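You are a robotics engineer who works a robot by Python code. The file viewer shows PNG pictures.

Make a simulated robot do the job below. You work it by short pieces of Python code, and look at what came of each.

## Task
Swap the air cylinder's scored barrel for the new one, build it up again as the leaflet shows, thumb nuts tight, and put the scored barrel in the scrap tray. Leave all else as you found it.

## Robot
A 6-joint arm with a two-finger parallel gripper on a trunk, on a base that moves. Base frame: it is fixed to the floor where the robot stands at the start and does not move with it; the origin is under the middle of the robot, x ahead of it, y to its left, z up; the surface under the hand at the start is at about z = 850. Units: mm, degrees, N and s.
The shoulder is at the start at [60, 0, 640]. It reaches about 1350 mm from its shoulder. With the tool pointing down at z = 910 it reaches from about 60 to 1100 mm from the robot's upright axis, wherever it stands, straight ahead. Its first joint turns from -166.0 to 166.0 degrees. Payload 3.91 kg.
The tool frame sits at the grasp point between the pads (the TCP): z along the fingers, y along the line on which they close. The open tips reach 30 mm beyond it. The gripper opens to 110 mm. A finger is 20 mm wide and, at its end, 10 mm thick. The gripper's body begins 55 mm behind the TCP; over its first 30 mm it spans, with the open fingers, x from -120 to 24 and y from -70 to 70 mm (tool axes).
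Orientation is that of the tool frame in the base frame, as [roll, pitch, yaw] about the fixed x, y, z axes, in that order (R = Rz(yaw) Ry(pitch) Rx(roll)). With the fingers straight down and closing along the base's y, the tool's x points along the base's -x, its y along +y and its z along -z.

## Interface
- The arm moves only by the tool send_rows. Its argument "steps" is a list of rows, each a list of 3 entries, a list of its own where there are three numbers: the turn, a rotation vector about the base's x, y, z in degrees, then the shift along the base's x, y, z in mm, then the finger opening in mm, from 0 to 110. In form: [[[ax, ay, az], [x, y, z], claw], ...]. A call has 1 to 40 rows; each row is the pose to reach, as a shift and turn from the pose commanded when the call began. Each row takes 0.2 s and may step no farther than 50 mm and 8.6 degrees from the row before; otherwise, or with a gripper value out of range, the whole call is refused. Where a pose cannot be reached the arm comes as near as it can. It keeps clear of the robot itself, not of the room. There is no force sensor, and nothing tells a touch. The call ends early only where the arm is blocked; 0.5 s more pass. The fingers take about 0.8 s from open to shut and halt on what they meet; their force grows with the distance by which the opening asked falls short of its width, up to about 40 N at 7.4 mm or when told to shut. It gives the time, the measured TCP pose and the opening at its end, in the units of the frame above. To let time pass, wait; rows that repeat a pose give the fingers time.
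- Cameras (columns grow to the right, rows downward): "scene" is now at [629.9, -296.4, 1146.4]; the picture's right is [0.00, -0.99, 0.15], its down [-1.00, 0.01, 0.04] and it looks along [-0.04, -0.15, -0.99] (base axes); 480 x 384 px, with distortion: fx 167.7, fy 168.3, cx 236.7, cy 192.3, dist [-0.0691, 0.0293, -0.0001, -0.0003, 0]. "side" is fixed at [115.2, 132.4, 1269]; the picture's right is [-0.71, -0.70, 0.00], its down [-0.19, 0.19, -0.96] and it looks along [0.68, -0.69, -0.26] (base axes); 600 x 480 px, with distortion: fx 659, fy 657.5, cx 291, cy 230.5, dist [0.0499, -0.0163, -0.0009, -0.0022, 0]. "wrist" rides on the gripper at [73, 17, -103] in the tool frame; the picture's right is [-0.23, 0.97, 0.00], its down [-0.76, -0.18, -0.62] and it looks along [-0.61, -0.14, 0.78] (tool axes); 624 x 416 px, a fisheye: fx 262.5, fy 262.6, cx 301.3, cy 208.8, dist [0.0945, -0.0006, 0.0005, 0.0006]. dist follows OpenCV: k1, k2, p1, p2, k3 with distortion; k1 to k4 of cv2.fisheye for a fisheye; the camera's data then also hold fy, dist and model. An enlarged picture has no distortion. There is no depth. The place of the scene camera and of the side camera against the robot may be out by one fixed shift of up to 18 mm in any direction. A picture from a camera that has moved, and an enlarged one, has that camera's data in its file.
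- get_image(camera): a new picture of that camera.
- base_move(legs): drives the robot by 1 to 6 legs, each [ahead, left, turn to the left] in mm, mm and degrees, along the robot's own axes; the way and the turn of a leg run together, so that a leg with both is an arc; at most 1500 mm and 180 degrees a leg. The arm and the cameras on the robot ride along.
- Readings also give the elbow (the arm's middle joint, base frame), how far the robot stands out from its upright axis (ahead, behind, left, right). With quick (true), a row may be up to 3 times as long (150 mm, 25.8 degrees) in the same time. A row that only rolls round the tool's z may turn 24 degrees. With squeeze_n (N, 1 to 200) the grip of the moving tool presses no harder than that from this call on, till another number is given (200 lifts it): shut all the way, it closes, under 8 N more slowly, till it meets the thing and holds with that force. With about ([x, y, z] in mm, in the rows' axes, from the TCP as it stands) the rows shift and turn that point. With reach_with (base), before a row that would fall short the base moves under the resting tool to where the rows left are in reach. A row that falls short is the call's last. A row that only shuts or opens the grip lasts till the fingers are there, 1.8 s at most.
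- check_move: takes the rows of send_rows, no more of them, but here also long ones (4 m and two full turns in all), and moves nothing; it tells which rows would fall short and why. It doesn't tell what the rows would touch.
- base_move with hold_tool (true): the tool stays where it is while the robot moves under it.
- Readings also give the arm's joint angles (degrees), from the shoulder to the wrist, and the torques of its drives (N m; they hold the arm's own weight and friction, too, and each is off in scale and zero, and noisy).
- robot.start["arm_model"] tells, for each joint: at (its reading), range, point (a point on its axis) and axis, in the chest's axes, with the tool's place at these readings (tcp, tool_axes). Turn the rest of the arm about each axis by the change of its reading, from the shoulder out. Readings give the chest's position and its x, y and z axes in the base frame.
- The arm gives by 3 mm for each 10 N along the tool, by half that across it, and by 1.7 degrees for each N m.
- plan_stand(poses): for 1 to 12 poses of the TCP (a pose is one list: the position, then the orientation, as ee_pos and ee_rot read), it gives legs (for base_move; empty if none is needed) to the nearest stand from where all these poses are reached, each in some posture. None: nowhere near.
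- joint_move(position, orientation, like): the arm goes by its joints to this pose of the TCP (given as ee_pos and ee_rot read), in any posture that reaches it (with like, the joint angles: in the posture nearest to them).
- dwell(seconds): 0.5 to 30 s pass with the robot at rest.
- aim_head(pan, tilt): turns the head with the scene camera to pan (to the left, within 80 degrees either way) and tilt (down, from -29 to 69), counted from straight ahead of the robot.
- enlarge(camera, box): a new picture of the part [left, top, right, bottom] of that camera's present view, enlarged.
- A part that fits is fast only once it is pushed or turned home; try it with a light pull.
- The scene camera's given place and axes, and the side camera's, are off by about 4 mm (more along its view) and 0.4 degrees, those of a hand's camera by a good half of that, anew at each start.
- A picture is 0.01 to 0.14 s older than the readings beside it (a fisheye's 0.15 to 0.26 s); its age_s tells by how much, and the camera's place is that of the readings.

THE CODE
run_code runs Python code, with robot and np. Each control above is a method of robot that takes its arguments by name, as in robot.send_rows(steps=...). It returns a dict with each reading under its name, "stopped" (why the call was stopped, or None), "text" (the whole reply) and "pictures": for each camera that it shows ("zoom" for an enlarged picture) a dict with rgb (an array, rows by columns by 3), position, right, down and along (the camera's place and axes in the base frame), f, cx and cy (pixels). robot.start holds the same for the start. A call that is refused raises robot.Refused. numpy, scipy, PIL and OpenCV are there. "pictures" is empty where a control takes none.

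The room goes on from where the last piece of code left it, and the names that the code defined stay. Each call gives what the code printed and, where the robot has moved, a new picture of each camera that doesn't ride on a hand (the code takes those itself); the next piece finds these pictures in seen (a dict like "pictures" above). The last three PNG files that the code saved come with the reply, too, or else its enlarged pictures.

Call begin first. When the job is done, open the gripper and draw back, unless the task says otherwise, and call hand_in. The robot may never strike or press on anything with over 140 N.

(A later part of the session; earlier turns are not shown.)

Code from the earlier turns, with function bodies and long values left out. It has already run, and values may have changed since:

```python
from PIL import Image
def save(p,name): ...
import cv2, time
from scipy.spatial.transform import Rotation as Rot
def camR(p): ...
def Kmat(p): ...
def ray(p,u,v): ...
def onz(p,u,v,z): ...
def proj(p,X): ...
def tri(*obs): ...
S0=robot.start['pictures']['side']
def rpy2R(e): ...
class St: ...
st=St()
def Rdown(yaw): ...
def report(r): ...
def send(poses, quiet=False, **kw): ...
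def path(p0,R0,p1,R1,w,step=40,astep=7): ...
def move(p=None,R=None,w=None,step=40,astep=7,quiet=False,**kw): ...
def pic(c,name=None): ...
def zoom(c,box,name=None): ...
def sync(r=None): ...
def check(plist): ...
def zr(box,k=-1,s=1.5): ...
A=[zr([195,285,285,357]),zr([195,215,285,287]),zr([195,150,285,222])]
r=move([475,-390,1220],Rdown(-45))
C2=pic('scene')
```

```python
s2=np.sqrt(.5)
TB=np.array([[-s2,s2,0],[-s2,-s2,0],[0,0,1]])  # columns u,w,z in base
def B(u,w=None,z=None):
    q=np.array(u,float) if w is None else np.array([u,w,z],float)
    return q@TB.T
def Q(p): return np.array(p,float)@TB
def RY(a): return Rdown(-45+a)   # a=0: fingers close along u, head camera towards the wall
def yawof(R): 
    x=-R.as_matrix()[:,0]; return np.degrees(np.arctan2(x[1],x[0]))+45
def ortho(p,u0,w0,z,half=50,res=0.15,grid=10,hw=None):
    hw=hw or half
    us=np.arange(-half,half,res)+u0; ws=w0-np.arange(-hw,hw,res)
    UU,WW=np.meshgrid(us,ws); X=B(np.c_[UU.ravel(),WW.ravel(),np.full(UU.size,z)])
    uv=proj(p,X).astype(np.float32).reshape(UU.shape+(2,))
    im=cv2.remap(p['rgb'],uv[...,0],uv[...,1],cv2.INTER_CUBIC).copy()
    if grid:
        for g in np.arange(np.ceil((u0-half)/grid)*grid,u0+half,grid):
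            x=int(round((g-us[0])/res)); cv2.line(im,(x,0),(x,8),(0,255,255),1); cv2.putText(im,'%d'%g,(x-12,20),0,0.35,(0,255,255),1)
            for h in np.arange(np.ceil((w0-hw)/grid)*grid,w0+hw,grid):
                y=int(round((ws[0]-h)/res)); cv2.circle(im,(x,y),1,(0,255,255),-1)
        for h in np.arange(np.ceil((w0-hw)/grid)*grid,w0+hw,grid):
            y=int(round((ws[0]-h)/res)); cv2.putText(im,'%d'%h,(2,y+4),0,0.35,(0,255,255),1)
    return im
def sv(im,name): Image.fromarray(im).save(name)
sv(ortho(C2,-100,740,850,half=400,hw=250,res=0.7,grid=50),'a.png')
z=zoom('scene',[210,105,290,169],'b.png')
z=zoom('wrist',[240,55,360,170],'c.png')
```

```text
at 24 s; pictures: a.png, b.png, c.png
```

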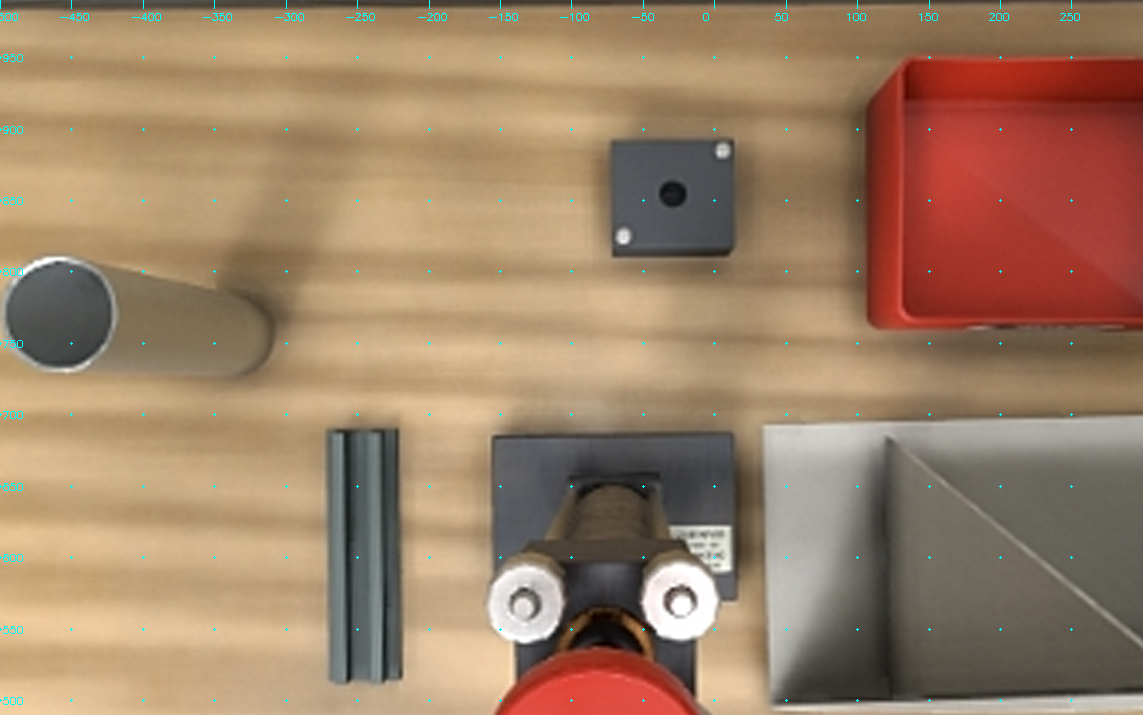

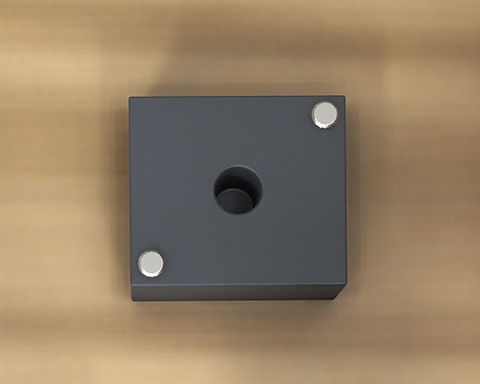

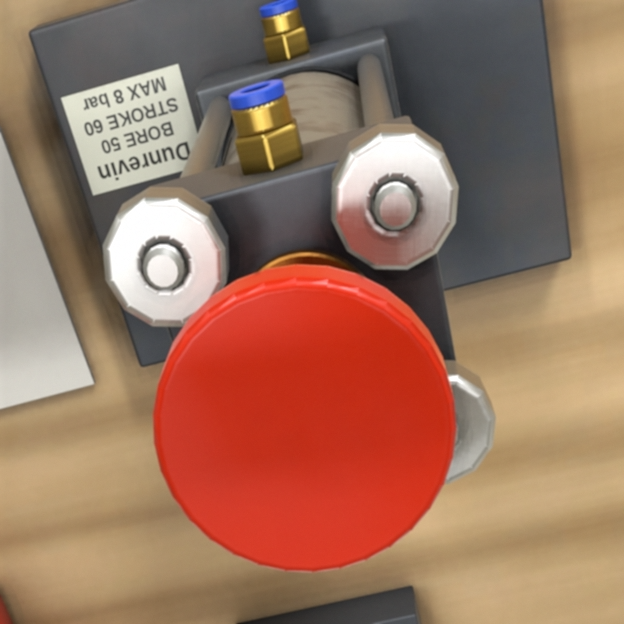

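```python
def cur(r=None):
    r=r or st.last; return np.array(r['ee_pos'],float),rpy2R(r['ee_rot'])
def show(r=None):
    p,R=cur(r); r=r or st.last
    zt=Q(R.as_matrix()[:,2])
    print('q',Q(p),'cmd',Q(st.p),'yaw %.1f'%yawof(R),'tilt(u,w)',np.degrees(zt[:2]),'w',r['width'])
def mv(q=None,a=None,w=None,R=None,quiet=False,**kw):
    r=move(None if q is None else B(q),R if R is not None else (None if a is None else RY(a)),w,quiet=True,**kw)
    if not quiet: show(r)
    return r
data=[]
box=[350,90,470,186]
for dq in [(0,0,0),(5,0,0),(0,0,0),(-5,0,0),(0,0,0),(1,0,0),(2,0,0),(1,0,0),(0,0,0),(0,0,5),(0,0,0),(0,0,-5),(0,0,0),(0,5,0),(0,0,0),(0,-5,0),(0,0,0)]:
    r=mv(np.array([-62,615,1185])+dq,0,40,quiet=True)
    z=zoom('side',box); data.append((Q(st.p),Q(r['ee_pos']),z,r))
sv(data[0][2]['rgb'],'a.png')
for d in data: print(d[0],d[1],d[1]-d[0],d[3]['ee_rot'],d[3]['width'])
```

```text
[ -62.  615. 1185.] [ -62.3   616.67 1190.  ] [-0.3   1.67  5.  ] [-179.9, -0.3, 135.1] 39.4
[ -57.  615. 1185.] [ -56.5   618.79 1188.2 ] [0.5  3.79 3.2 ] [180.0, -0.3, 135.1] 39.4
[ -62.  615. 1185.] [ -63.92  619.57 1189.3 ] [-1.92  4.57  4.3 ] [-179.9, -0.3, 135.1] 39.4
[ -67.  615. 1185.] [ -68.73  619.71 1188.8 ] [-1.73  4.71  3.8 ] [-179.9, -0.3, 135.1] 39.4
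[ -62.  615. 1185.] [ -63.92  618.29 1187.  ] [-1.92  3.29  2.  ] [180.0, -0.3, 135.1] 39.4
[ -61.  615. 1185.] [ -64.63  617.45 1187.5 ] [-3.63  2.45  2.5 ] [-179.9, -0.3, 135.1] 39.4
[ -60.  615. 1185.] [ -62.51  618.29 1186.5 ] [-2.51  3.29  1.5 ] [-179.9, -0.3, 135.1] 39.4
[ -61.  615. 1185.] [ -64.63  619.   1186.8 ] [-3.63  4.    1.8 ] [-179.9, -0.3, 135.1] 39.4
[ -62.  615. 1185.] [ -66.11  617.94 1187.8 ] [-4.11  2.94  2.8 ] [-179.9, -0.3, 135.1] 39.4
[ -62.  615. 1190.] [ -66.75  619.14 1191.4 ] [-4.75  4.14  1.4 ] [-179.9, -0.3, 135.1] 39.4
[ -62.  615. 1185.] [ -65.83  618.36 1186.5 ] [-3.83  3.36  1.5 ] [-179.9, -0.3, 135.1] 39.4
[ -62.  615. 1180.] [ -64.7  617.8 1181.8] [-2.7  2.8  1.8] [-179.9, -0.4, 135.0] 39.4
[ -62.  615. 1185.] [ -65.55  617.09 1186.5 ] [-3.55  2.09  1.5 ] [-179.8, -0.3, 135.2] 39.4
[ -62.  620. 1185.] [ -65.41  622.75 1185.6 ] [-3.41  2.75  0.6 ] [-179.8, -0.3, 135.2] 39.4
[ -62.  615. 1185.] [ -66.54  618.79 1187.2 ] [-4.54  3.79  2.2 ] [-179.8, -0.3, 135.2] 39.4
[ -62.  610. 1185.] [ -65.05  612.64 1187.4 ] [-3.05  2.64  2.4 ] [-179.8, -0.3, 135.2] 39.4
[ -62.  615. 1185.] [ -66.04  618.01 1186.4 ] [-4.04  3.01  1.4 ] [-180.0, -0.3, 135.1] 39.4
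at 35 s; pictures: scene, side, a.png
```

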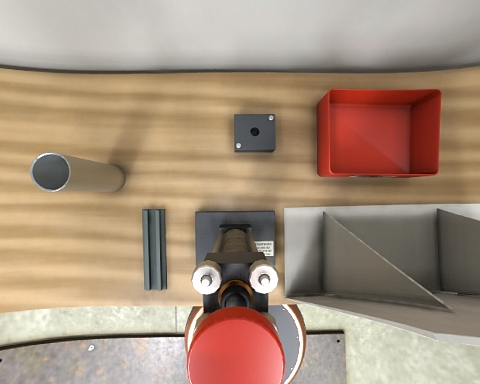

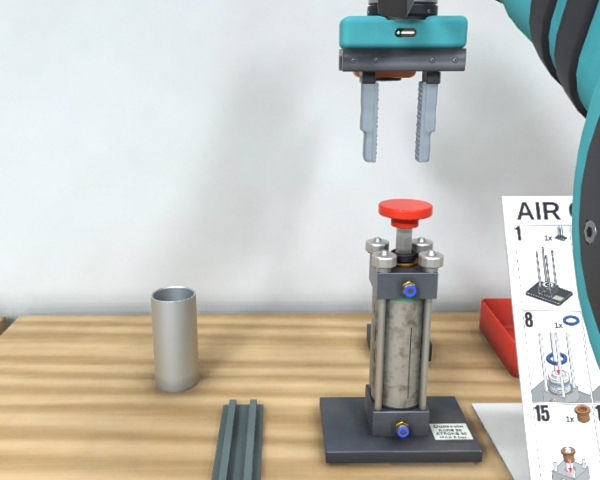

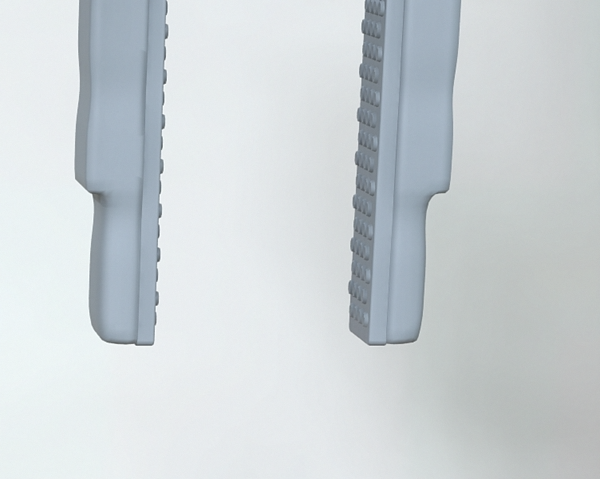

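```python
def gray(im): return cv2.cvtColor(im,cv2.COLOR_RGB2GRAY).astype(np.float32)
def match(im,tpl):
    res=cv2.matchTemplate(gray(im),gray(tpl),cv2.TM_CCOEFF_NORMED); _,m,_,(x,y)=cv2.minMaxLoc(res)
    def sub(a,b,c): return 0.5*(a-c)/(a-2*b+c)
    dx=sub(*res[y,x-1:x+2]) if 0<x<res.shape[1]-1 else 0; dy=sub(*res[y-1:y+2,x]) if 0<y<res.shape[0]-1 else 0
    return np.array([x+dx,y+dy]),m
z0=data[0][2]; tpl=z0['rgb'][170:370,60:470]
p0=proj(z0,B(data[0][1])-[0,0,20]); c0=proj(z0,B(data[0][0])-[0,0,20]); sc=z0['f']/np.linalg.norm(B(data[0][1])-z0['position'])
print('px/mm',sc, 'tip proj',proj(z0,B(data[0][1])-[0,0,30]))
for d in data:
    m,s=match(d[2]['rgb'],tpl); m=m-[60,170]
    pr=proj(d[2],B(d[1])-[0,0,20])-p0; pc=proj(d[2],B(d[0])-[0,0,20])-c0
    print('seen',m/sc,'seen-reading',(m-pr)/sc,'seen-cmd',(m-pc)/sc,round(s,3))
```

```text
px/mm 5.102915467169702 tip proj [260.24 382.46]
seen [-0. -0.] seen-reading [-0. -0.] seen-cmd [-0. -0.] 1.0
seen [3.56 0.17] seen-reading [-1.85 -1.3 ] seen-cmd [-1.52  0.17] 0.995
seen [-1.79  0.41] seen-reading [0.39 0.16] seen-cmd [-1.79  0.41] 0.995
seen [-6.73  0.89] seen-reading [0.35 0.15] seen-cmd [-1.65  0.88] 0.985
seen [-3.39  1.36] seen-reading [-1.33 -1.41] seen-cmd [-3.39  1.36] 0.991
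seen [-2.87  1.77] seen-reading [-0.26 -0.63] seen-cmd [-3.89  1.77] 0.991
seen [-2.48  1.91] seen-reading [-1.82 -1.35] seen-cmd [-4.51  1.92] 0.989
seen [-2.39  2.31] seen-reading [ 0.51 -0.54] seen-cmd [-3.41  2.32] 0.99
seen [-3.36  2.3 ] seen-reading [0.82 0.28] seen-cmd [-3.36  2.3 ] 0.991
seen [-4.86 -2.54] seen-reading [ 0.01 -0.75] seen-cmd [-5.09  2.51] 0.994
seen [-4.07  2.4 ] seen-reading [-0.05 -0.86] seen-cmd [-4.07  2.4 ] 0.99
seen [-3.19  8.34] seen-reading [-0.19  0.27] seen-cmd [-2.96  3.31] 0.982
seen [-4.13  2.24] seen-reading [-0.61 -1.23] seen-cmd [-4.13  2.24] 0.99
seen [-4.93  2.47] seen-reading [-0.56 -0.98] seen-cmd [-4.06  3.3 ] 0.961
seen [-4.29  2.31] seen-reading [ 0.49 -0.18] seen-cmd [-4.29  2.31] 0.987
seen [-3.45  2.88] seen-reading [-1.23 -0.41] seen-cmd [-4.33  2.04] 0.984
seen [-4.79  2.79] seen-reading [-0.6  -0.63] seen-cmd [-4.79  2.79] 0.989
at 35 s; pictures: none, as the robot has not moved
```

```python
def probe(tag):
    z=zoom('side',box); m,s=match(z['rgb'],tpl); m=m-[60,170]
    pc=proj(z,st.p-[0,0,20])-c0
    print(tag,'seen',m/sc,'seen-cmd',(m-pc)/sc,'read-cmd',Q(cur()[0]-st.p),st.last['time'],st.last['joint angles'])
q0=np.array([-62,615,1185.])
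for i in range(4): mv(q0,quiet=True); probe('zero')
st.last=robot.dwell(seconds=3); probe('dwell')
st.last=robot.dwell(seconds=10); probe('dwell')
for i in range(4):
    send([(B(q0+[0,0,10]),RY(0),40),(B(q0),RY(0),40)],quiet=True); probe('updown')
for i in range(8):
    mv(q0+[0.5*(i+1),0,0],quiet=True); probe('u+')
for i in range(8):
    mv(q0+[4-0.5*(i+1),0,0],quiet=True); probe('u-')
```

```text
zero seen [-5.15  2.61] seen-cmd [-5.15  2.61] read-cmd [-3.97  2.66  1.7 ] 34.9 [42.6, 0.2, 0.0, 77.6, 0.0, 102.4, 2.3]
zero seen [-5.14  2.69] seen-cmd [-5.14  2.69] read-cmd [-4.04  2.73  1.6 ] 35.2 [42.6, 0.2, 0.0, 77.6, 0.0, 102.4, 2.3]
zero seen [-5.13  2.68] seen-cmd [-5.13  2.68] read-cmd [-3.97  2.66  1.6 ] 35.5 [42.6, 0.2, 0.0, 77.6, 0.0, 102.4, 2.3]
zero seen [-5.14  2.7 ] seen-cmd [-5.14  2.7 ] read-cmd [-4.04  2.73  1.6 ] 35.8 [42.6, 0.2, 0.0, 77.6, 0.0, 102.4, 2.3]
dwell seen [-5.14  2.68] seen-cmd [-5.14  2.68] read-cmd [-3.97  2.66  1.6 ] 38.8 [42.6, 0.2, 0.0, 77.6, 0.0, 102.4, 2.3]
dwell seen [-5.14  2.69] seen-cmd [-5.14  2.69] read-cmd [-3.97  2.8   1.6 ] 48.8 [42.6, 0.2, 0.0, 77.6, 0.0, 102.4, 2.3]
updown seen [-4.28  2.48] seen-cmd [-4.28  2.48] read-cmd [-4.4   2.09  1.9 ] 49.7 [42.7, 0.2, 0.0, 77.5, 0.0, 102.4, 2.2]
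updown seen [-3.34  2.25] seen-cmd [-3.34  2.25] read-cmd [-2.63  3.58  1.6 ] 50.6 [42.8, 0.3, 0.0, 77.4, 0.0, 102.4, 2.1]
updown seen [-3.34  1.71] seen-cmd [-3.34  1.71] read-cmd [-2.63  4.28  1.6 ] 51.4 [42.9, 0.4, 0.0, 77.4, 0.0, 102.4, 2.1]
updown seen [-4.21  0.99] seen-cmd [-4.21  0.99] read-cmd [-4.11  3.22  2.7 ] 52.2 [42.7, 0.3, 0.0, 77.3, 0.0, 102.5, 2.2]
u+ seen [-2.32  2.17] seen-cmd [-2.83  2.17] read-cmd [-2.99  4.14  3.2 ] 52.8 [43.0, 0.3, 0.0, 77.4, 0.0, 102.5, 2.0]
u+ seen [-2.1   2.22] seen-cmd [-3.11  2.22] read-cmd [-3.56  4.07  3.2 ] 53.1 [43.0, 0.2, 0.0, 77.4, 0.0, 102.5, 2.0]
u+ seen [-2.13  2.2 ] seen-cmd [-3.65  2.21] read-cmd [-4.06  4.07  3.2 ] 53.4 [43.0, 0.2, 0.0, 77.4, 0.0, 102.5, 2.0]
u+ seen [-2.13  2.2 ] seen-cmd [-4.16  2.2 ] read-cmd [-4.56  4.07  3.2 ] 53.7 [42.9, 0.2, 0.0, 77.4, 0.0, 102.5, 2.0]
u+ seen [-1.14  1.54] seen-cmd [-3.68  1.55] read-cmd [-2.09  3.51  1.6 ] 54.4 [43.1, 0.3, 0.0, 77.3, 0.0, 102.5, 1.9]
u+ seen [-1.1   1.99] seen-cmd [-4.15  2.  ] read-cmd [-2.59  3.22  1.2 ] 54.7 [43.1, 0.3, 0.0, 77.4, 0.0, 102.5, 1.9]
u+ seen [-0.76  2.19] seen-cmd [-4.31  2.19] read-cmd [-3.23  3.79  1.7 ] 55.3 [43.2, 0.2, 0.0, 77.5, 0.0, 102.5, 1.8]
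u+ seen [-0.01  2.47] seen-cmd [-4.07  2.47] read-cmd [-3.66  3.72  1.6 ] 55.5 [43.2, 0.2, 0.0, 77.5, 0.0, 102.4, 1.8]
u- seen [-0.11  1.79] seen-cmd [-3.67  1.8 ] read-cmd [-3.23  4.35  2.2 ] 56.2 [43.2, 0.3, 0.0, 77.3, 0.0, 102.5, 1.8]
u- seen [-0.21  2.18] seen-cmd [-3.25  2.18] read-cmd [-2.94  3.72  2.7 ] 56.5 [43.2, 0.3, 0.0, 77.4, 0.0, 102.5, 1.8]
u- seen [-0.55  2.03] seen-cmd [-3.09  2.03] read-cmd [-2.87  5.13  2.4 ] 57.0 [43.1, 0.3, 0.0, 77.3, 0.0, 102.5, 1.9]
u- seen [-1.5   2.29] seen-cmd [-3.53  2.29] read-cmd [-2.93  3.58  1.9 ] 57.6 [43.0, 0.3, 0.0, 77.5, 0.0, 102.4, 1.9]
u- seen [-2.07  2.53] seen-cmd [-3.59  2.53] read-cmd [-2.5   3.51  1.9 ] 57.8 [43.0, 0.3, 0.0, 77.5, 0.0, 102.4, 2.0]
u- seen [-2.43  2.61] seen-cmd [-3.44  2.62] read-cmd [-4.05  3.86  1.  ] 58.4 [42.9, 0.3, 0.0, 77.5, 0.0, 102.4, 2.0]
u- seen [-3.07  2.37] seen-cmd [-3.57  2.37] read-cmd [-3.34  3.08  1.9 ] 58.9 [42.9, 0.2, 0.0, 77.5, 0.0, 102.5, 2.1]
u- seen [-3.94  1.83] seen-cmd [-3.94  1.83] read-cmd [-4.47  3.15  1.3 ] 59.5 [42.7, 0.3, 0.0, 77.4, 0.0, 102.5, 2.2]
at 60 s; pictures: scene, side, 135_zoom.png, 137_zoom.png, 139_zoom.png
```

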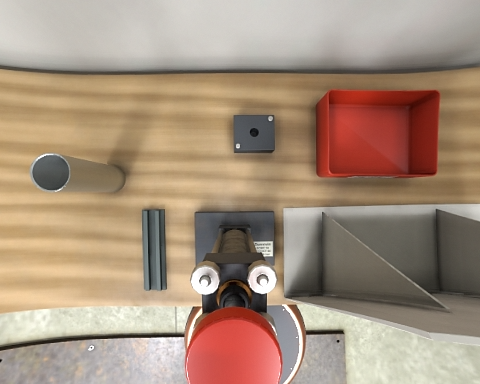

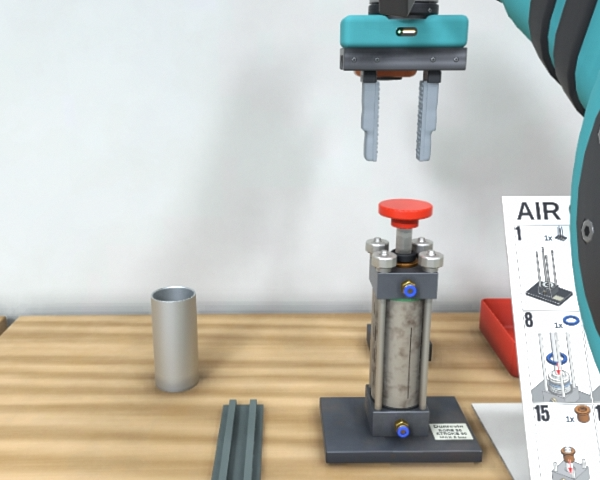

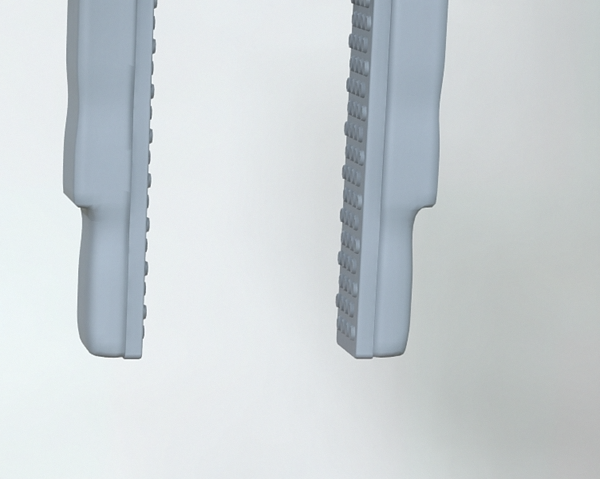

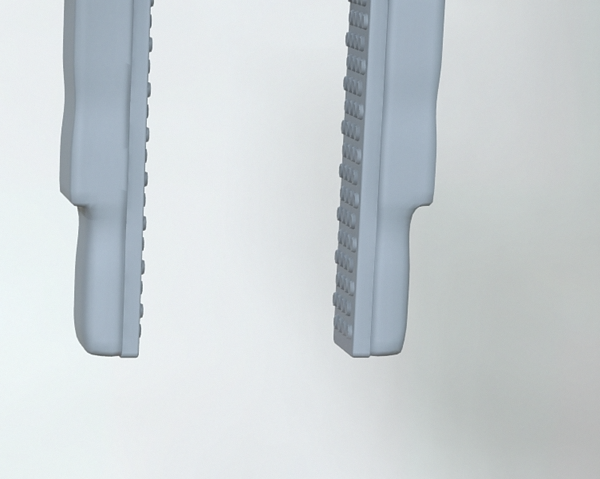

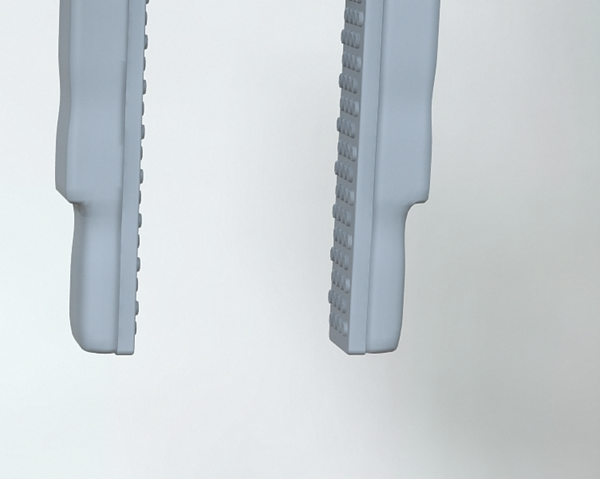

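```python
st.p=st.p+B(-3.4,3.7,1.9); st.R=rpy2R([-179.9,-0.3,135.1])
r=robot.aim_head(pan=0,tilt=20); st.last=r
def zat(c,X,half,full=None,name=None):
    full=full or pic(c)
    u,v=proj(full,X); H,W=full['rgb'].shape[:2]
    hv=half*(0.8 if c!='wrist' else 1)
    u=np.clip(u,half,W-half); v=np.clip(v,hv,H-hv)
    z=zoom(c,[round(u-half),round(v-hv),round(u+half),round(v+hv)],name); z['full']={k:v for k,v in full.items() if k!='rgb'}; z['cam']=c
    return z
cal=[]
for a in [0,-45,-90,-135,45,90,135]:
    mv([-62,615,1180],a,40); st.last=robot.dwell(seconds=0.5)
    d=dict(a=a,r=st.last)
    for c in ['wrist','scene']:
        d[c+'F']=pic(c); d[c]=zat(c,B(-62,615,1075),70 if c=='wrist' else 60,d[c+'F'])
    d['side']=zoom('side',[350,110,470,206])
    cal.append(d)
def tile(ims,n=3,s=1):
    h=max(i.shape[0] for i in ims); w=max(i.shape[1] for i in ims)
    rows=int(np.ceil(len(ims)/n)); o=np.zeros((rows*h,n*w,3),np.uint8)
    for k,i in enumerate(ims): o[(k//n)*h:(k//n)*h+i.shape[0],(k%n)*w:(k%n)*w+i.shape[1]]=i
    return o if s==1 else cv2.resize(o,None,fx=s,fy=s,interpolation=cv2.INTER_AREA if s<1 else cv2.INTER_CUBIC)
sv(tile([ortho(d['wrist'],-62,615,1075,half=50,res=0.25) for d in cal],4),'a.png')
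sv(tile([ortho(d['scene'],-62,615,1075,half=50,res=0.25) for d in cal],4),'b.png')
mv([-62,615,1180],0,40)
```

```text
q [ -62.79  613.63 1180.9 ] cmd [ -62.  615. 1180.] yaw 0.2 tilt(u,w) [0.1 0.1] w 39.4
q [ -61.16  613.98 1180.7 ] cmd [ -62.  615. 1180.] yaw -45.1 tilt(u,w) [0.21 0.07] w 39.4
q [ -60.74  614.26 1180.6 ] cmd [ -62.  615. 1180.] yaw -90.1 tilt(u,w) [-0.1 -0.2] w 39.4
q [ -61.8   615.47 1180.7 ] cmd [ -62.  615. 1180.] yaw -135.0 tilt(u,w) [-0.14 -0.42] w 39.4
q [ -61.73  613.84 1179.3 ] cmd [ -62.  615. 1180.] yaw 44.7 tilt(u,w) [0.14 0.14] w 39.4
q [ -63.07  614.05 1180.1 ] cmd [ -62.  615. 1180.] yaw 89.8 tilt(u,w) [-0.3  0. ] w 39.4
q [ -61.8   614.62 1181.3 ] cmd [ -62.  615. 1180.] yaw 134.7 tilt(u,w) [-0.36 -0.35] w 39.4
q [ -63.07  614.05 1180.1 ] cmd [ -62.  615. 1180.] yaw -0.2 tilt(u,w) [0.  0.3] w 39.4
at 85 s; pictures: scene, side, a.png, b.png
```

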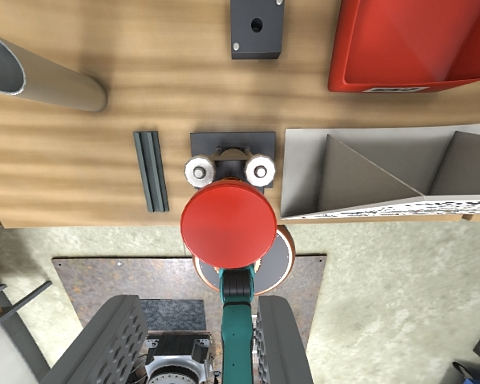

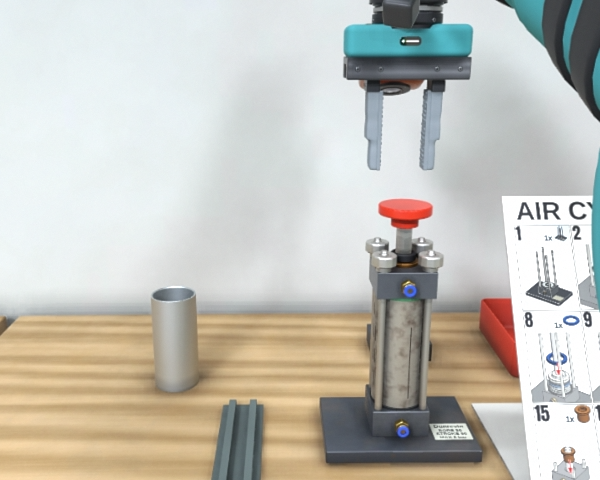

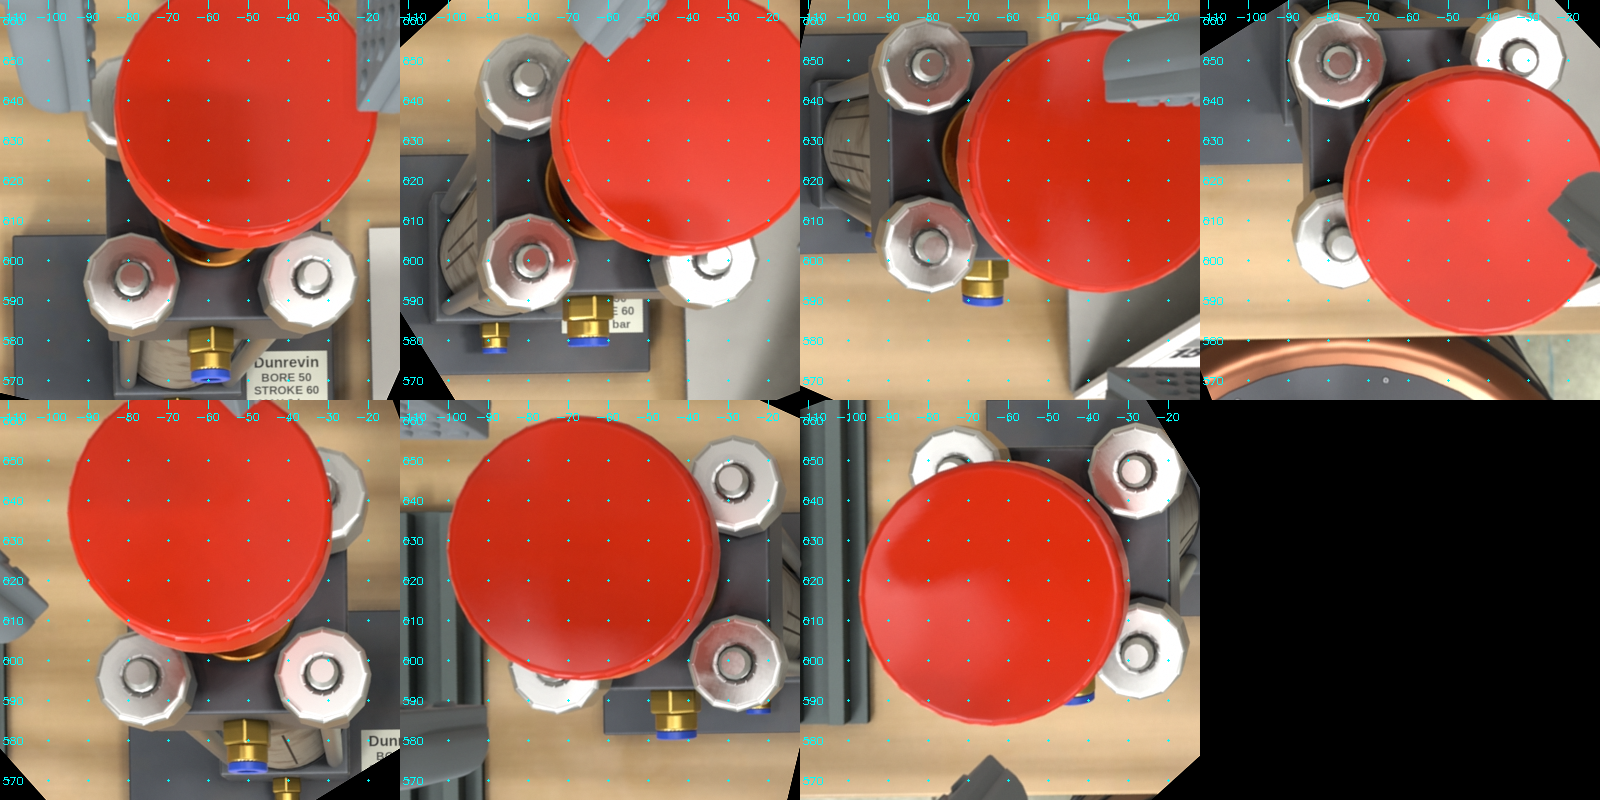

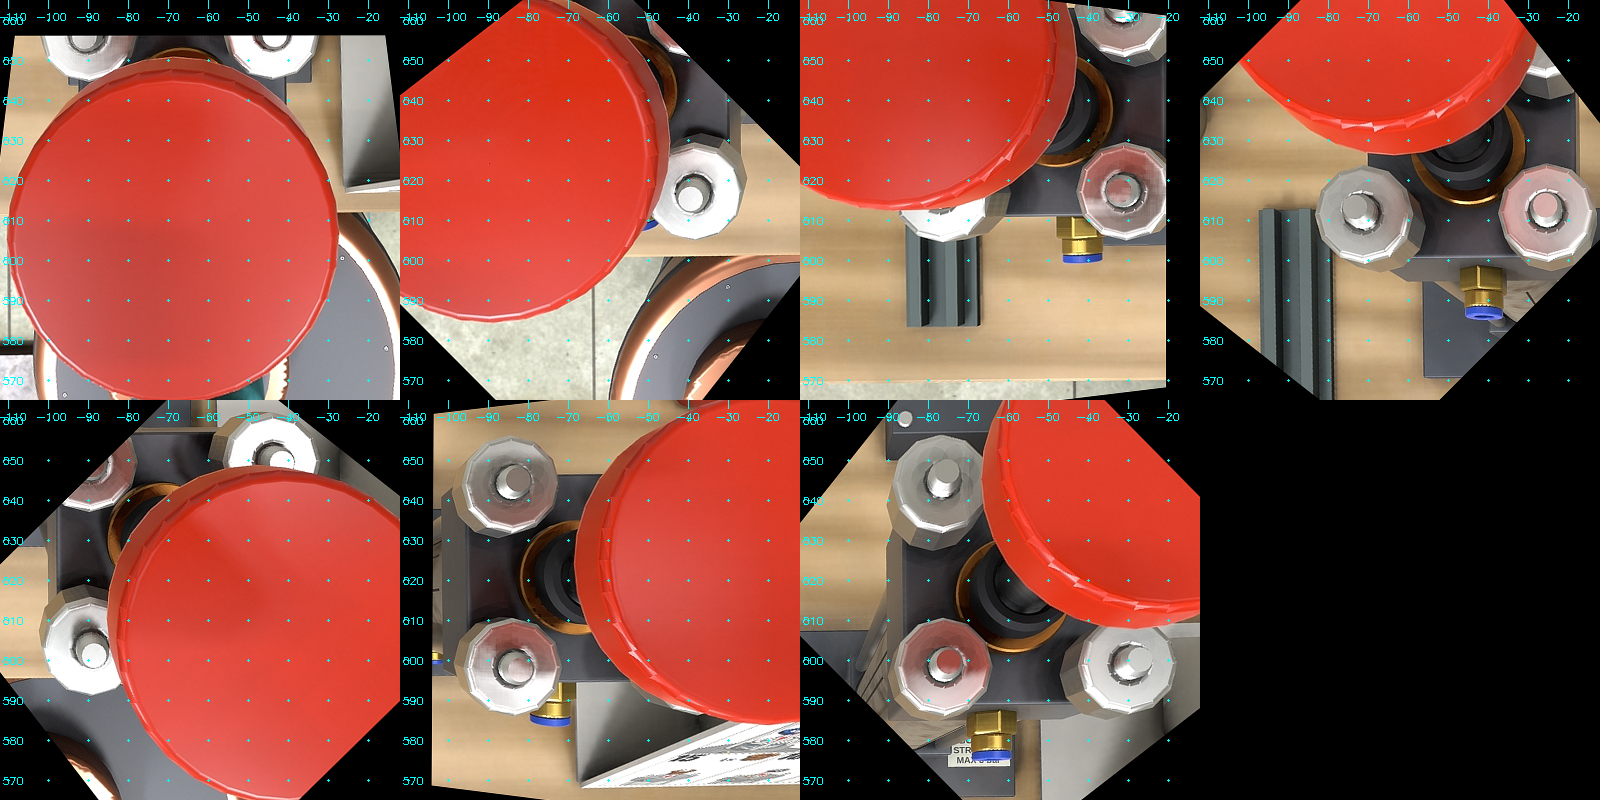

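```python
from scipy.optimize import least_squares
def o2X(x,y,u0,w0,z,half,res): return B(u0-half+x*res,w0+half-y*res,z)
clicks={('wrist',0):dict(FL=(132,277),FR=(313,275)),('wrist',1):dict(BL=(130,77),FL=(131,261)),('wrist',2):dict(BL=(128,67),FL=(132,245)),
('wrist',3):dict(BL=(138,62),BR=(322,61),FL=(140,245)),('wrist',4):dict(FL=(141,274),FR=(321,270)),('wrist',5):dict(BR=(331,80),FR=(333,263)),('wrist',6):dict(BR=(332,71),FR=(336,253)),
('scene',1):dict(FR=(290,197)),('scene',2):dict(FR=(322,193)),('scene',3):dict(FL=(166,206),FR=(345,207)),('scene',4):dict(FL=(94,251),BR=(281,62)),('scene',5):dict(BL=(116,79),FL=(117,263)),('scene',6):dict(BL=(147,77),FL=(149,262),FR=(339,262))}
SG=dict(FL=(-1,-1),FR=(1,-1),BL=(-1,1),BR=(1,1))
obs=[]
for (c,i),dd in clicks.items():
    for n,(x,y) in dd.items(): obs.append((c,i,n,proj(cal[i][c],o2X(x,y,-62,615,1075,50,0.25))))
def corr(p,r,x,dp=None,dr=None):
    # x: 6 params in tool frame (shift mm, rot deg)
    tp,tR=cur(r); q=dict(p); 
    dR=Rot.from_rotvec(tR.apply(x[3:6]),degrees=True)
    pos=np.array(p['position'])+tR.apply(x[:3])
    if dr is not None:
        D=Rot.from_rotvec(dr,degrees=True); dR=D*dR; pos=tp+D.apply(pos-tp)
    if dp is not None: pos=pos+dp
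    q['position']=pos
    for k in ('right','down','along'): q[k]=dR.apply(np.array(p[k],float))
    return q
def rodX(g,n):
    sx,sy=SG[n]; c,s=np.cos(np.radians(g[3])),np.sin(np.radians(g[3])); h=g[4]/2
    return B(g[0]+h*(c*sx-s*sy),g[1]+h*(s*sx+c*sy),g[2])
def res(x):
    g=x[:5]; X={'wrist':x[5:11],'scene':x[11:17]}; dp=x[17:].reshape(-1,3); o=[]
    for c,i,n,uv in obs:
        p=corr(cal[i][c],cal[i]['r'],X[c],dp[i]); P=rodX(g,n)
        o+=list((proj(p,P)-uv)*np.linalg.norm(P-p['position'])/p['f']/0.3)
    o+=list(x[5:8]/2)+list(x[8:11]/0.25)+list(x[11:14]/12)+list(x[14:17]/0.4)+list(dp.ravel()/0.8)
    return np.array(o)
x0=np.r_[-55,623,1075,0,46.5,np.zeros(12+3*len(cal))]
s=least_squares(res,x0); print(s.x[:5],s.x[5:11],s.x[11:17],s.cost); print(s.x[17:].reshape(-1,3))
print(np.sqrt(np.diag(np.linalg.inv(s.jac.T@s.jac)))[:17])
CAL={'wrist':s.x[5:11],'scene':s.x[11:17]}; G=s.x[:5]
```

```text
[ -59.8   618.08 1204.44    0.55   16.33] [-45.04 -11.12   1.56   0.37  -0.94  -0.36] [ 47.42  -3.28 -48.1   -0.54   0.31   0.7 ] 519.4689018693225
[[ 2.08 -2.99  0.5 ]
 [ 0.04 -0.15  0.71]
 [-0.93  0.67 -0.79]
 [-0.86  0.78 -2.82]
 [ 0.47 -0.65  2.32]
 [-0.39  0.97  1.41]
 [-0.41  1.36 -1.33]]
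[0.33 0.37 3.88 0.41 0.72 1.21 0.53 1.97 0.24 0.25 0.24 1.2  0.49 2.53 0.38 0.4  0.35]
at 85 s; pictures: none, as the robot has not moved
```

```python
def res(x):
    g=x[:5]; X={'wrist':x[5:11],'scene':x[11:17]}; sh=x[17:20]; dp=x[20:].reshape(-1,3); o=[]
    for c,i,n,uv in obs:
        p=corr(cal[i][c],cal[i]['r'],X[c],dp[i]+(B(sh) if c=='scene' else 0)); P=rodX(g,n)
        o+=list((proj(p,P)-uv)*np.linalg.norm(P-p['position'])/p['f']/0.3)
    o+=list(x[5:8]/2)+list(x[8:11]/0.25)+list(x[11:14]/3)+list(x[14:17]/0.4)+list(dp.ravel()/0.8)+list(sh/10)
    return np.array(o)
x0=np.r_[-55,623,1075,0,46.5,np.zeros(15+3*len(cal))]
s=least_squares(res,x0); print(s.x[:5],s.x[5:11],s.x[11:17],s.x[17:20],s.cost); print(s.x[20:].reshape(-1,3))
print(np.sqrt(np.diag(np.linalg.inv(s.jac.T@s.jac)))[:20])
CAL={'wrist':s.x[5:11],'scene':s.x[11:17]}; G=s.x[:5]; SH=B(s.x[17:20])
def orthov(p,u0,w,z0,half=50,hz=None,res=0.15,grid=10):
    hz=hz or half
    us=np.arange(-half,half,res)+u0; zs=z0-np.arange(-hz,hz,res)
    UU,ZZ=np.meshgrid(us,zs); X=B(np.c_[UU.ravel(),np.full(UU.size,w),ZZ.ravel()])
    uv=proj(p,X).astype(np.float32).reshape(UU.shape+(2,))
    im=cv2.remap(p['rgb'],uv[...,0],uv[...,1],cv2.INTER_CUBIC).copy()
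    col=(0,120,255)
    if grid:
        for g in np.arange(np.ceil((u0-half)/grid)*grid,u0+half,grid):
            x=int(round((g-us[0])/res)); cv2.putText(im,'%d'%g,(x-12,12),0,0.35,col,1)
            for h in np.arange(np.ceil((z0-hz)/grid)*grid,z0+hz,grid):
                y=int(round((zs[0]-h)/res)); cv2.circle(im,(x,y),1,col,-1)
        for h in np.arange(np.ceil((z0-hz)/grid)*grid,z0+hz,grid):
            y=int(round((zs[0]-h)/res)); cv2.putText(im,'%d'%h,(2,y+4),0,0.35,col,1)
    return im
def shifted(p,d):
    q=dict(p); q['position']=np.array(p['position'],float)+d; return q
ims=[]
for i in (0,2,5):
    d=cal[i]; q=Q(cur(d['r'])[0]); print(d['a'],q)
    ims.append(orthov(shifted(d['side'],SH),-62,q[1],1165,half=45,hz=35,res=0.16))
sv(tile(ims,3),'a.png')
```

```text
[ -54.19  623.39 1073.31    0.47   45.81] [-1.9  -1.3   0.05  0.09 -0.09  0.19] [ 2.57 -7.04 -0.02  0.73  0.17 -0.59] [ 2.87 -7.34 -3.84] 55.31378802341374
[[ 0.95 -1.33  0.52]
 [ 0.21  0.34 -1.14]
 [-0.19  0.56  0.27]
 [ 0.19  0.53  0.07]
 [-0.34 -0.34 -0.23]
 [-0.72  0.23  0.73]
 [-0.09 -0.   -0.23]]
[0.38 0.39 5.44 0.25 1.1  1.66 0.94 1.97 0.22 0.24 0.22 1.75 0.89 2.88 0.33 0.37 0.28 0.18 0.23 3.95]
0 [ -62.93  613.49 1181.  ]
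-90 [ -60.81  614.33 1180.6 ]
90 [ -63.    614.12 1180.1 ]
at 85 s; pictures: a.png
```

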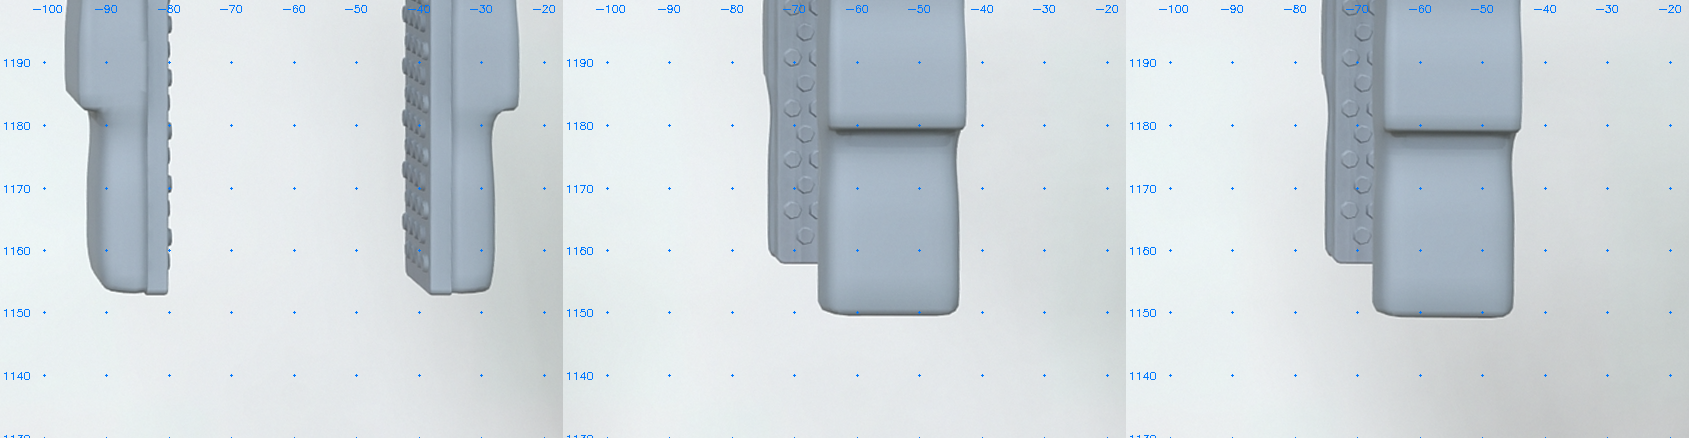

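```python
SS=SH+B(-1.1,0,-3.9)
def sz(u,w,z,half=50,name=None):
    c=proj(shifted(S0,SS),B(u,w,z)); h=half
    c[0]=np.clip(c[0],h,600-h); c[1]=np.clip(c[1],h*0.8,480-h*0.8)
    return shifted(zoom('side',[round(c[0]-h),round(c[1]-h*.8),round(c[0]+h),round(c[1]+h*.8)],name),SS)
def hz(c,q,half=None):
    half=half or (70 if c=='wrist' else 60)
    full=pic(c); fc=corr(full,st.last,CAL[c],SH if c=='scene' else None)
    u,v=proj(fc,B(q)); H,W=full['rgb'].shape[:2]; hv=half*(0.8 if c!='wrist' else 1)
    u=np.clip(u,half,W-half); v=np.clip(v,hv,H-hv)
    z=zoom(c,[round(u-half),round(v-hv),round(u+half),round(v+hv)])
    o=corr(z,st.last,CAL[c],SH if c=='scene' else None); o['raw']=z; o['r']=st.last; o['cam']=c
    return o
REF={}
REF['top']=sz(-54,623,1080,55); REF['mid']=sz(-54,623,1030,55); REF['bot']=sz(-54,623,900,60); REF['all']=sz(-54,623,985,180)
sv(np.hstack([orthov(REF['top'],-54,623.4,1080,half=45,hz=42,res=0.12,grid=5*2),orthov(REF['mid'],-54,591,1045,half=45,hz=42,res=0.12)]),'a.png')
sv(np.hstack([orthov(REF['top'],-54,600.3,1075,half=45,hz=35,res=0.12),orthov(REF['bot'],-54,591,890,half=45,hz=35,res=0.12)]),'b.png')
```

```text
at 85 s; pictures: a.png, b.png
```

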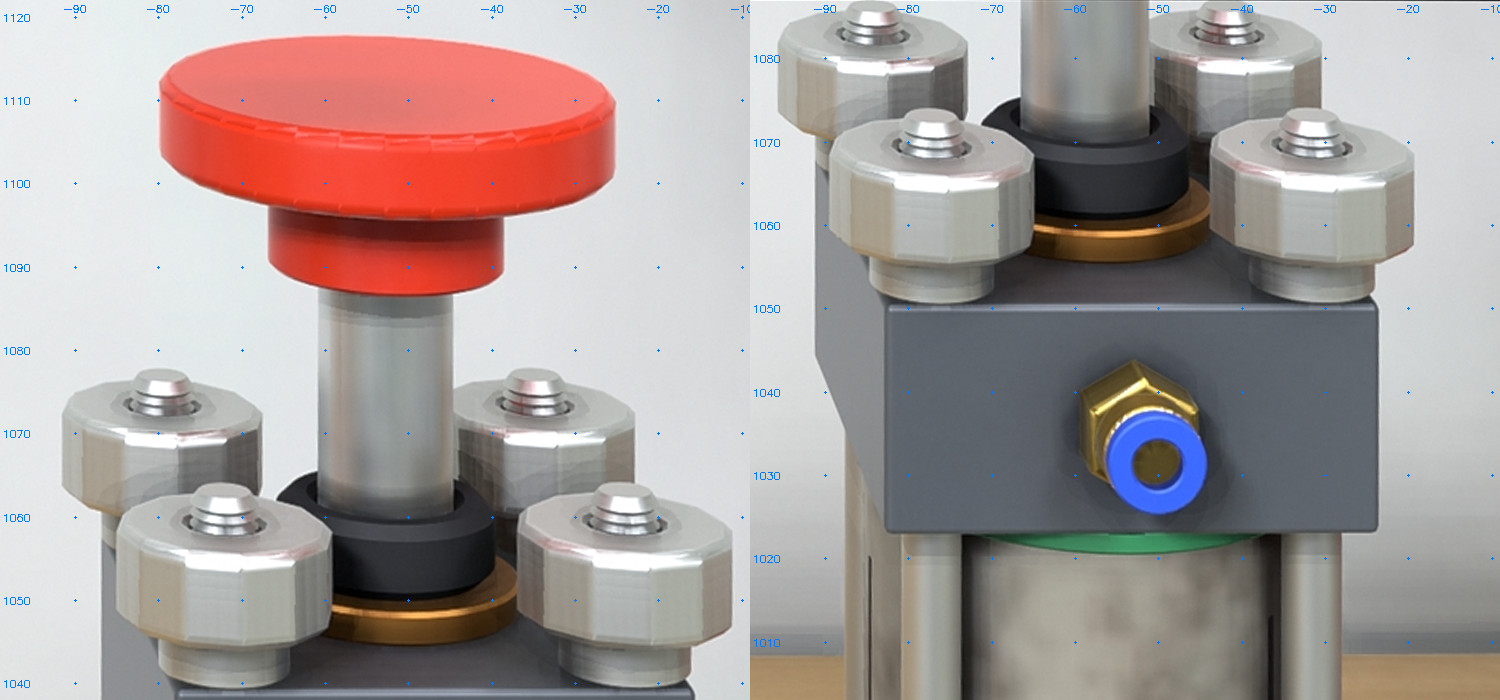

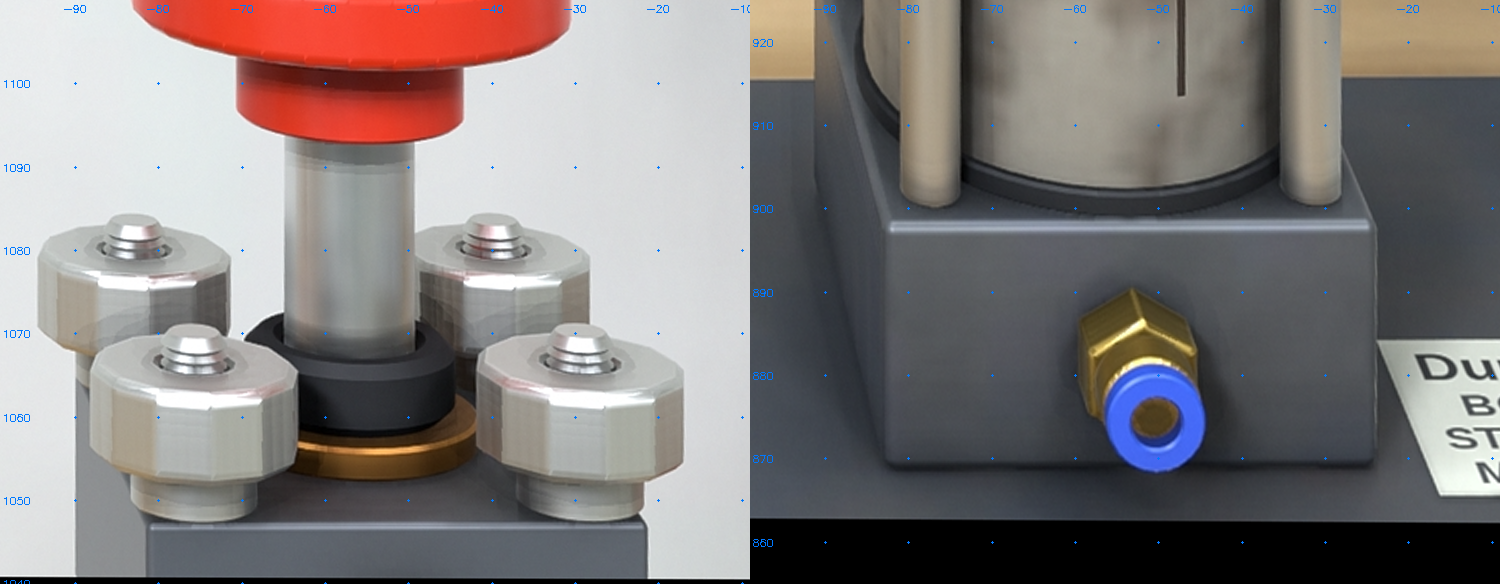

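```python
CU,CW=-53.7,623.4
mv([CU,CW,1160],0,76); mv([CU,CW,1127],0,76,step=15)
def look(q,half=45,zo=None,res=0.18,name='a.png',cams=('side','wrist','scene')):
    ims=[];out={}
    if 'side' in cams:
        out['side']=sz(q[0],q[1],q[2],max(50,half*1.25)); ims.append(orthov(out['side'],q[0],q[1],q[2],half=half,res=res))
    for c in ('wrist','scene'):
        if c in cams:
            full=corr(pic(c),st.last,CAL[c],SH if c=='scene' else None)
            dist=np.linalg.norm(B(q)-full['position']); h=min(190,max(52 if c=='wrist' else 40,full['f']*half/dist*1.25))
            out[c]=hz(c,q,h); ims.append(ortho(out[c],q[0],q[1],q[2] if zo is None else zo,half=half,res=res))
    sv(tile(ims,3),name); return out
L=look([CU,CW,1111.5])
```

```text
q [ -54.87  621.55 1160.  ] cmd [ -53.7  623.4 1160. ] yaw -0.2 tilt(u,w) [0.1 0.2] w 75.6
q [ -55.08  621.33 1128.2 ] cmd [ -53.7  623.4 1127. ] yaw -0.2 tilt(u,w) [0.1 0.2] w 75.6
at 87 s; pictures: scene, side, a.png
```

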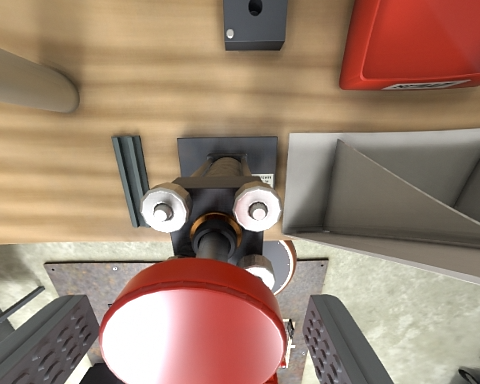

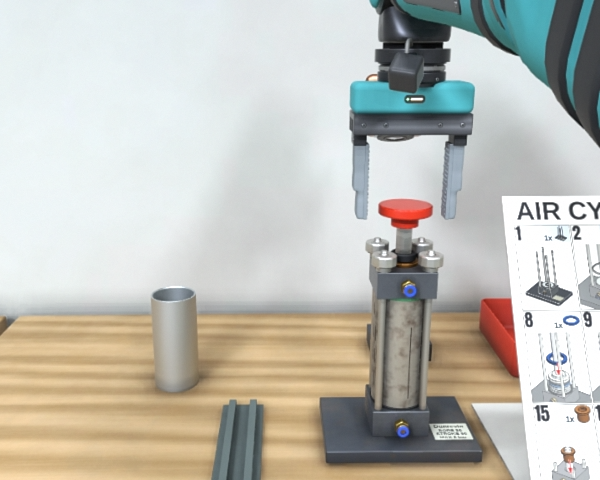

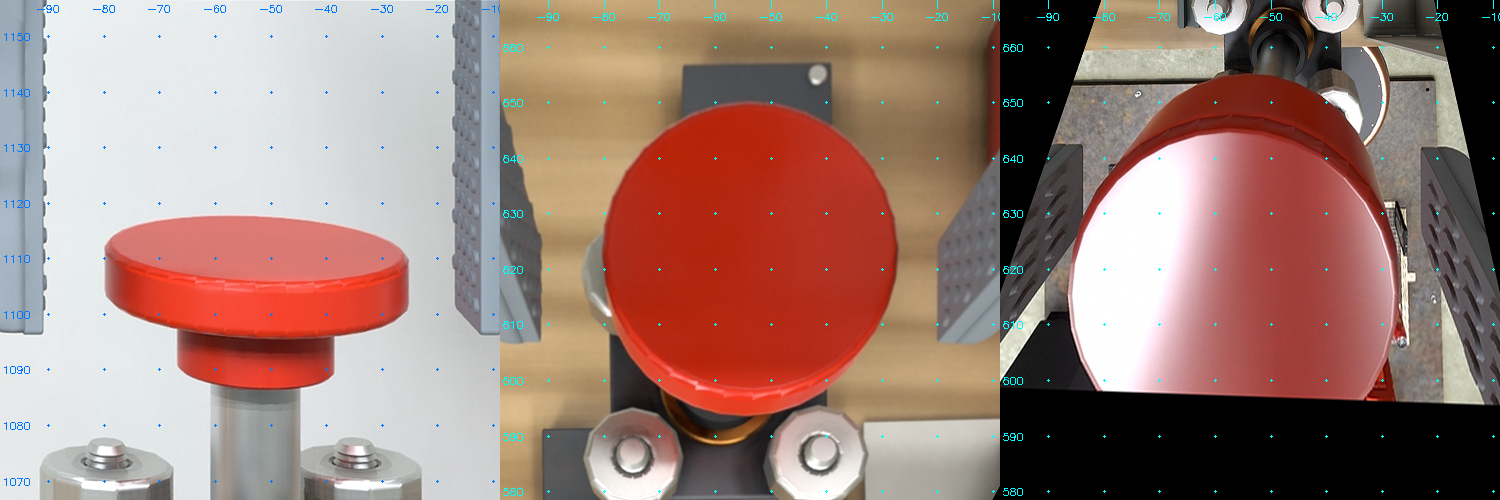

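```python
def grip(w,n=None,rep=1):
    kw={} if n is None else dict(squeeze_n=n)
    r=send([(st.p,st.R,w)]*rep,quiet=True,**kw); show(r); return r
def fixoff(k=1.0):
    # make the tracked command agree with the readings (free air only)
    p,R=cur(); st.p=st.p+k*(p-st.p)
st.p=st.p+B(-1.2,-1.8,0.6)
mv([CU,CW,1127],0,76)
r=grip(0,30,2); print(r['joint torques'])
r=mv([CU,CW,1133],0,step=2); print(r['joint torques'])
L=look([CU,CW,1090],cams=('side',),res=0.12)
```

```text
q [ -51.83  625.44 1125.9 ] cmd [ -53.7  623.4 1127. ] yaw -0.2 tilt(u,w) [0.1 0.2] w 75.6
q [ -51.83  626.   1126.  ] cmd [ -53.7  623.4 1127. ] yaw -0.2 tilt(u,w) [0.  0.1] w 52.8
[-0.14, -25.52, 0.48, -17.5, 0.15, 0.13, 0.02]
q [ -51.55  625.72 1130.6 ] cmd [ -53.7  623.4 1133. ] yaw -0.1 tilt(u,w) [-0.1 -0.2] w 52.8
[1.15, -29.17, 0.68, -21.75, -0.65, -0.4, 0.0]
at 90 s; pictures: scene, side
```

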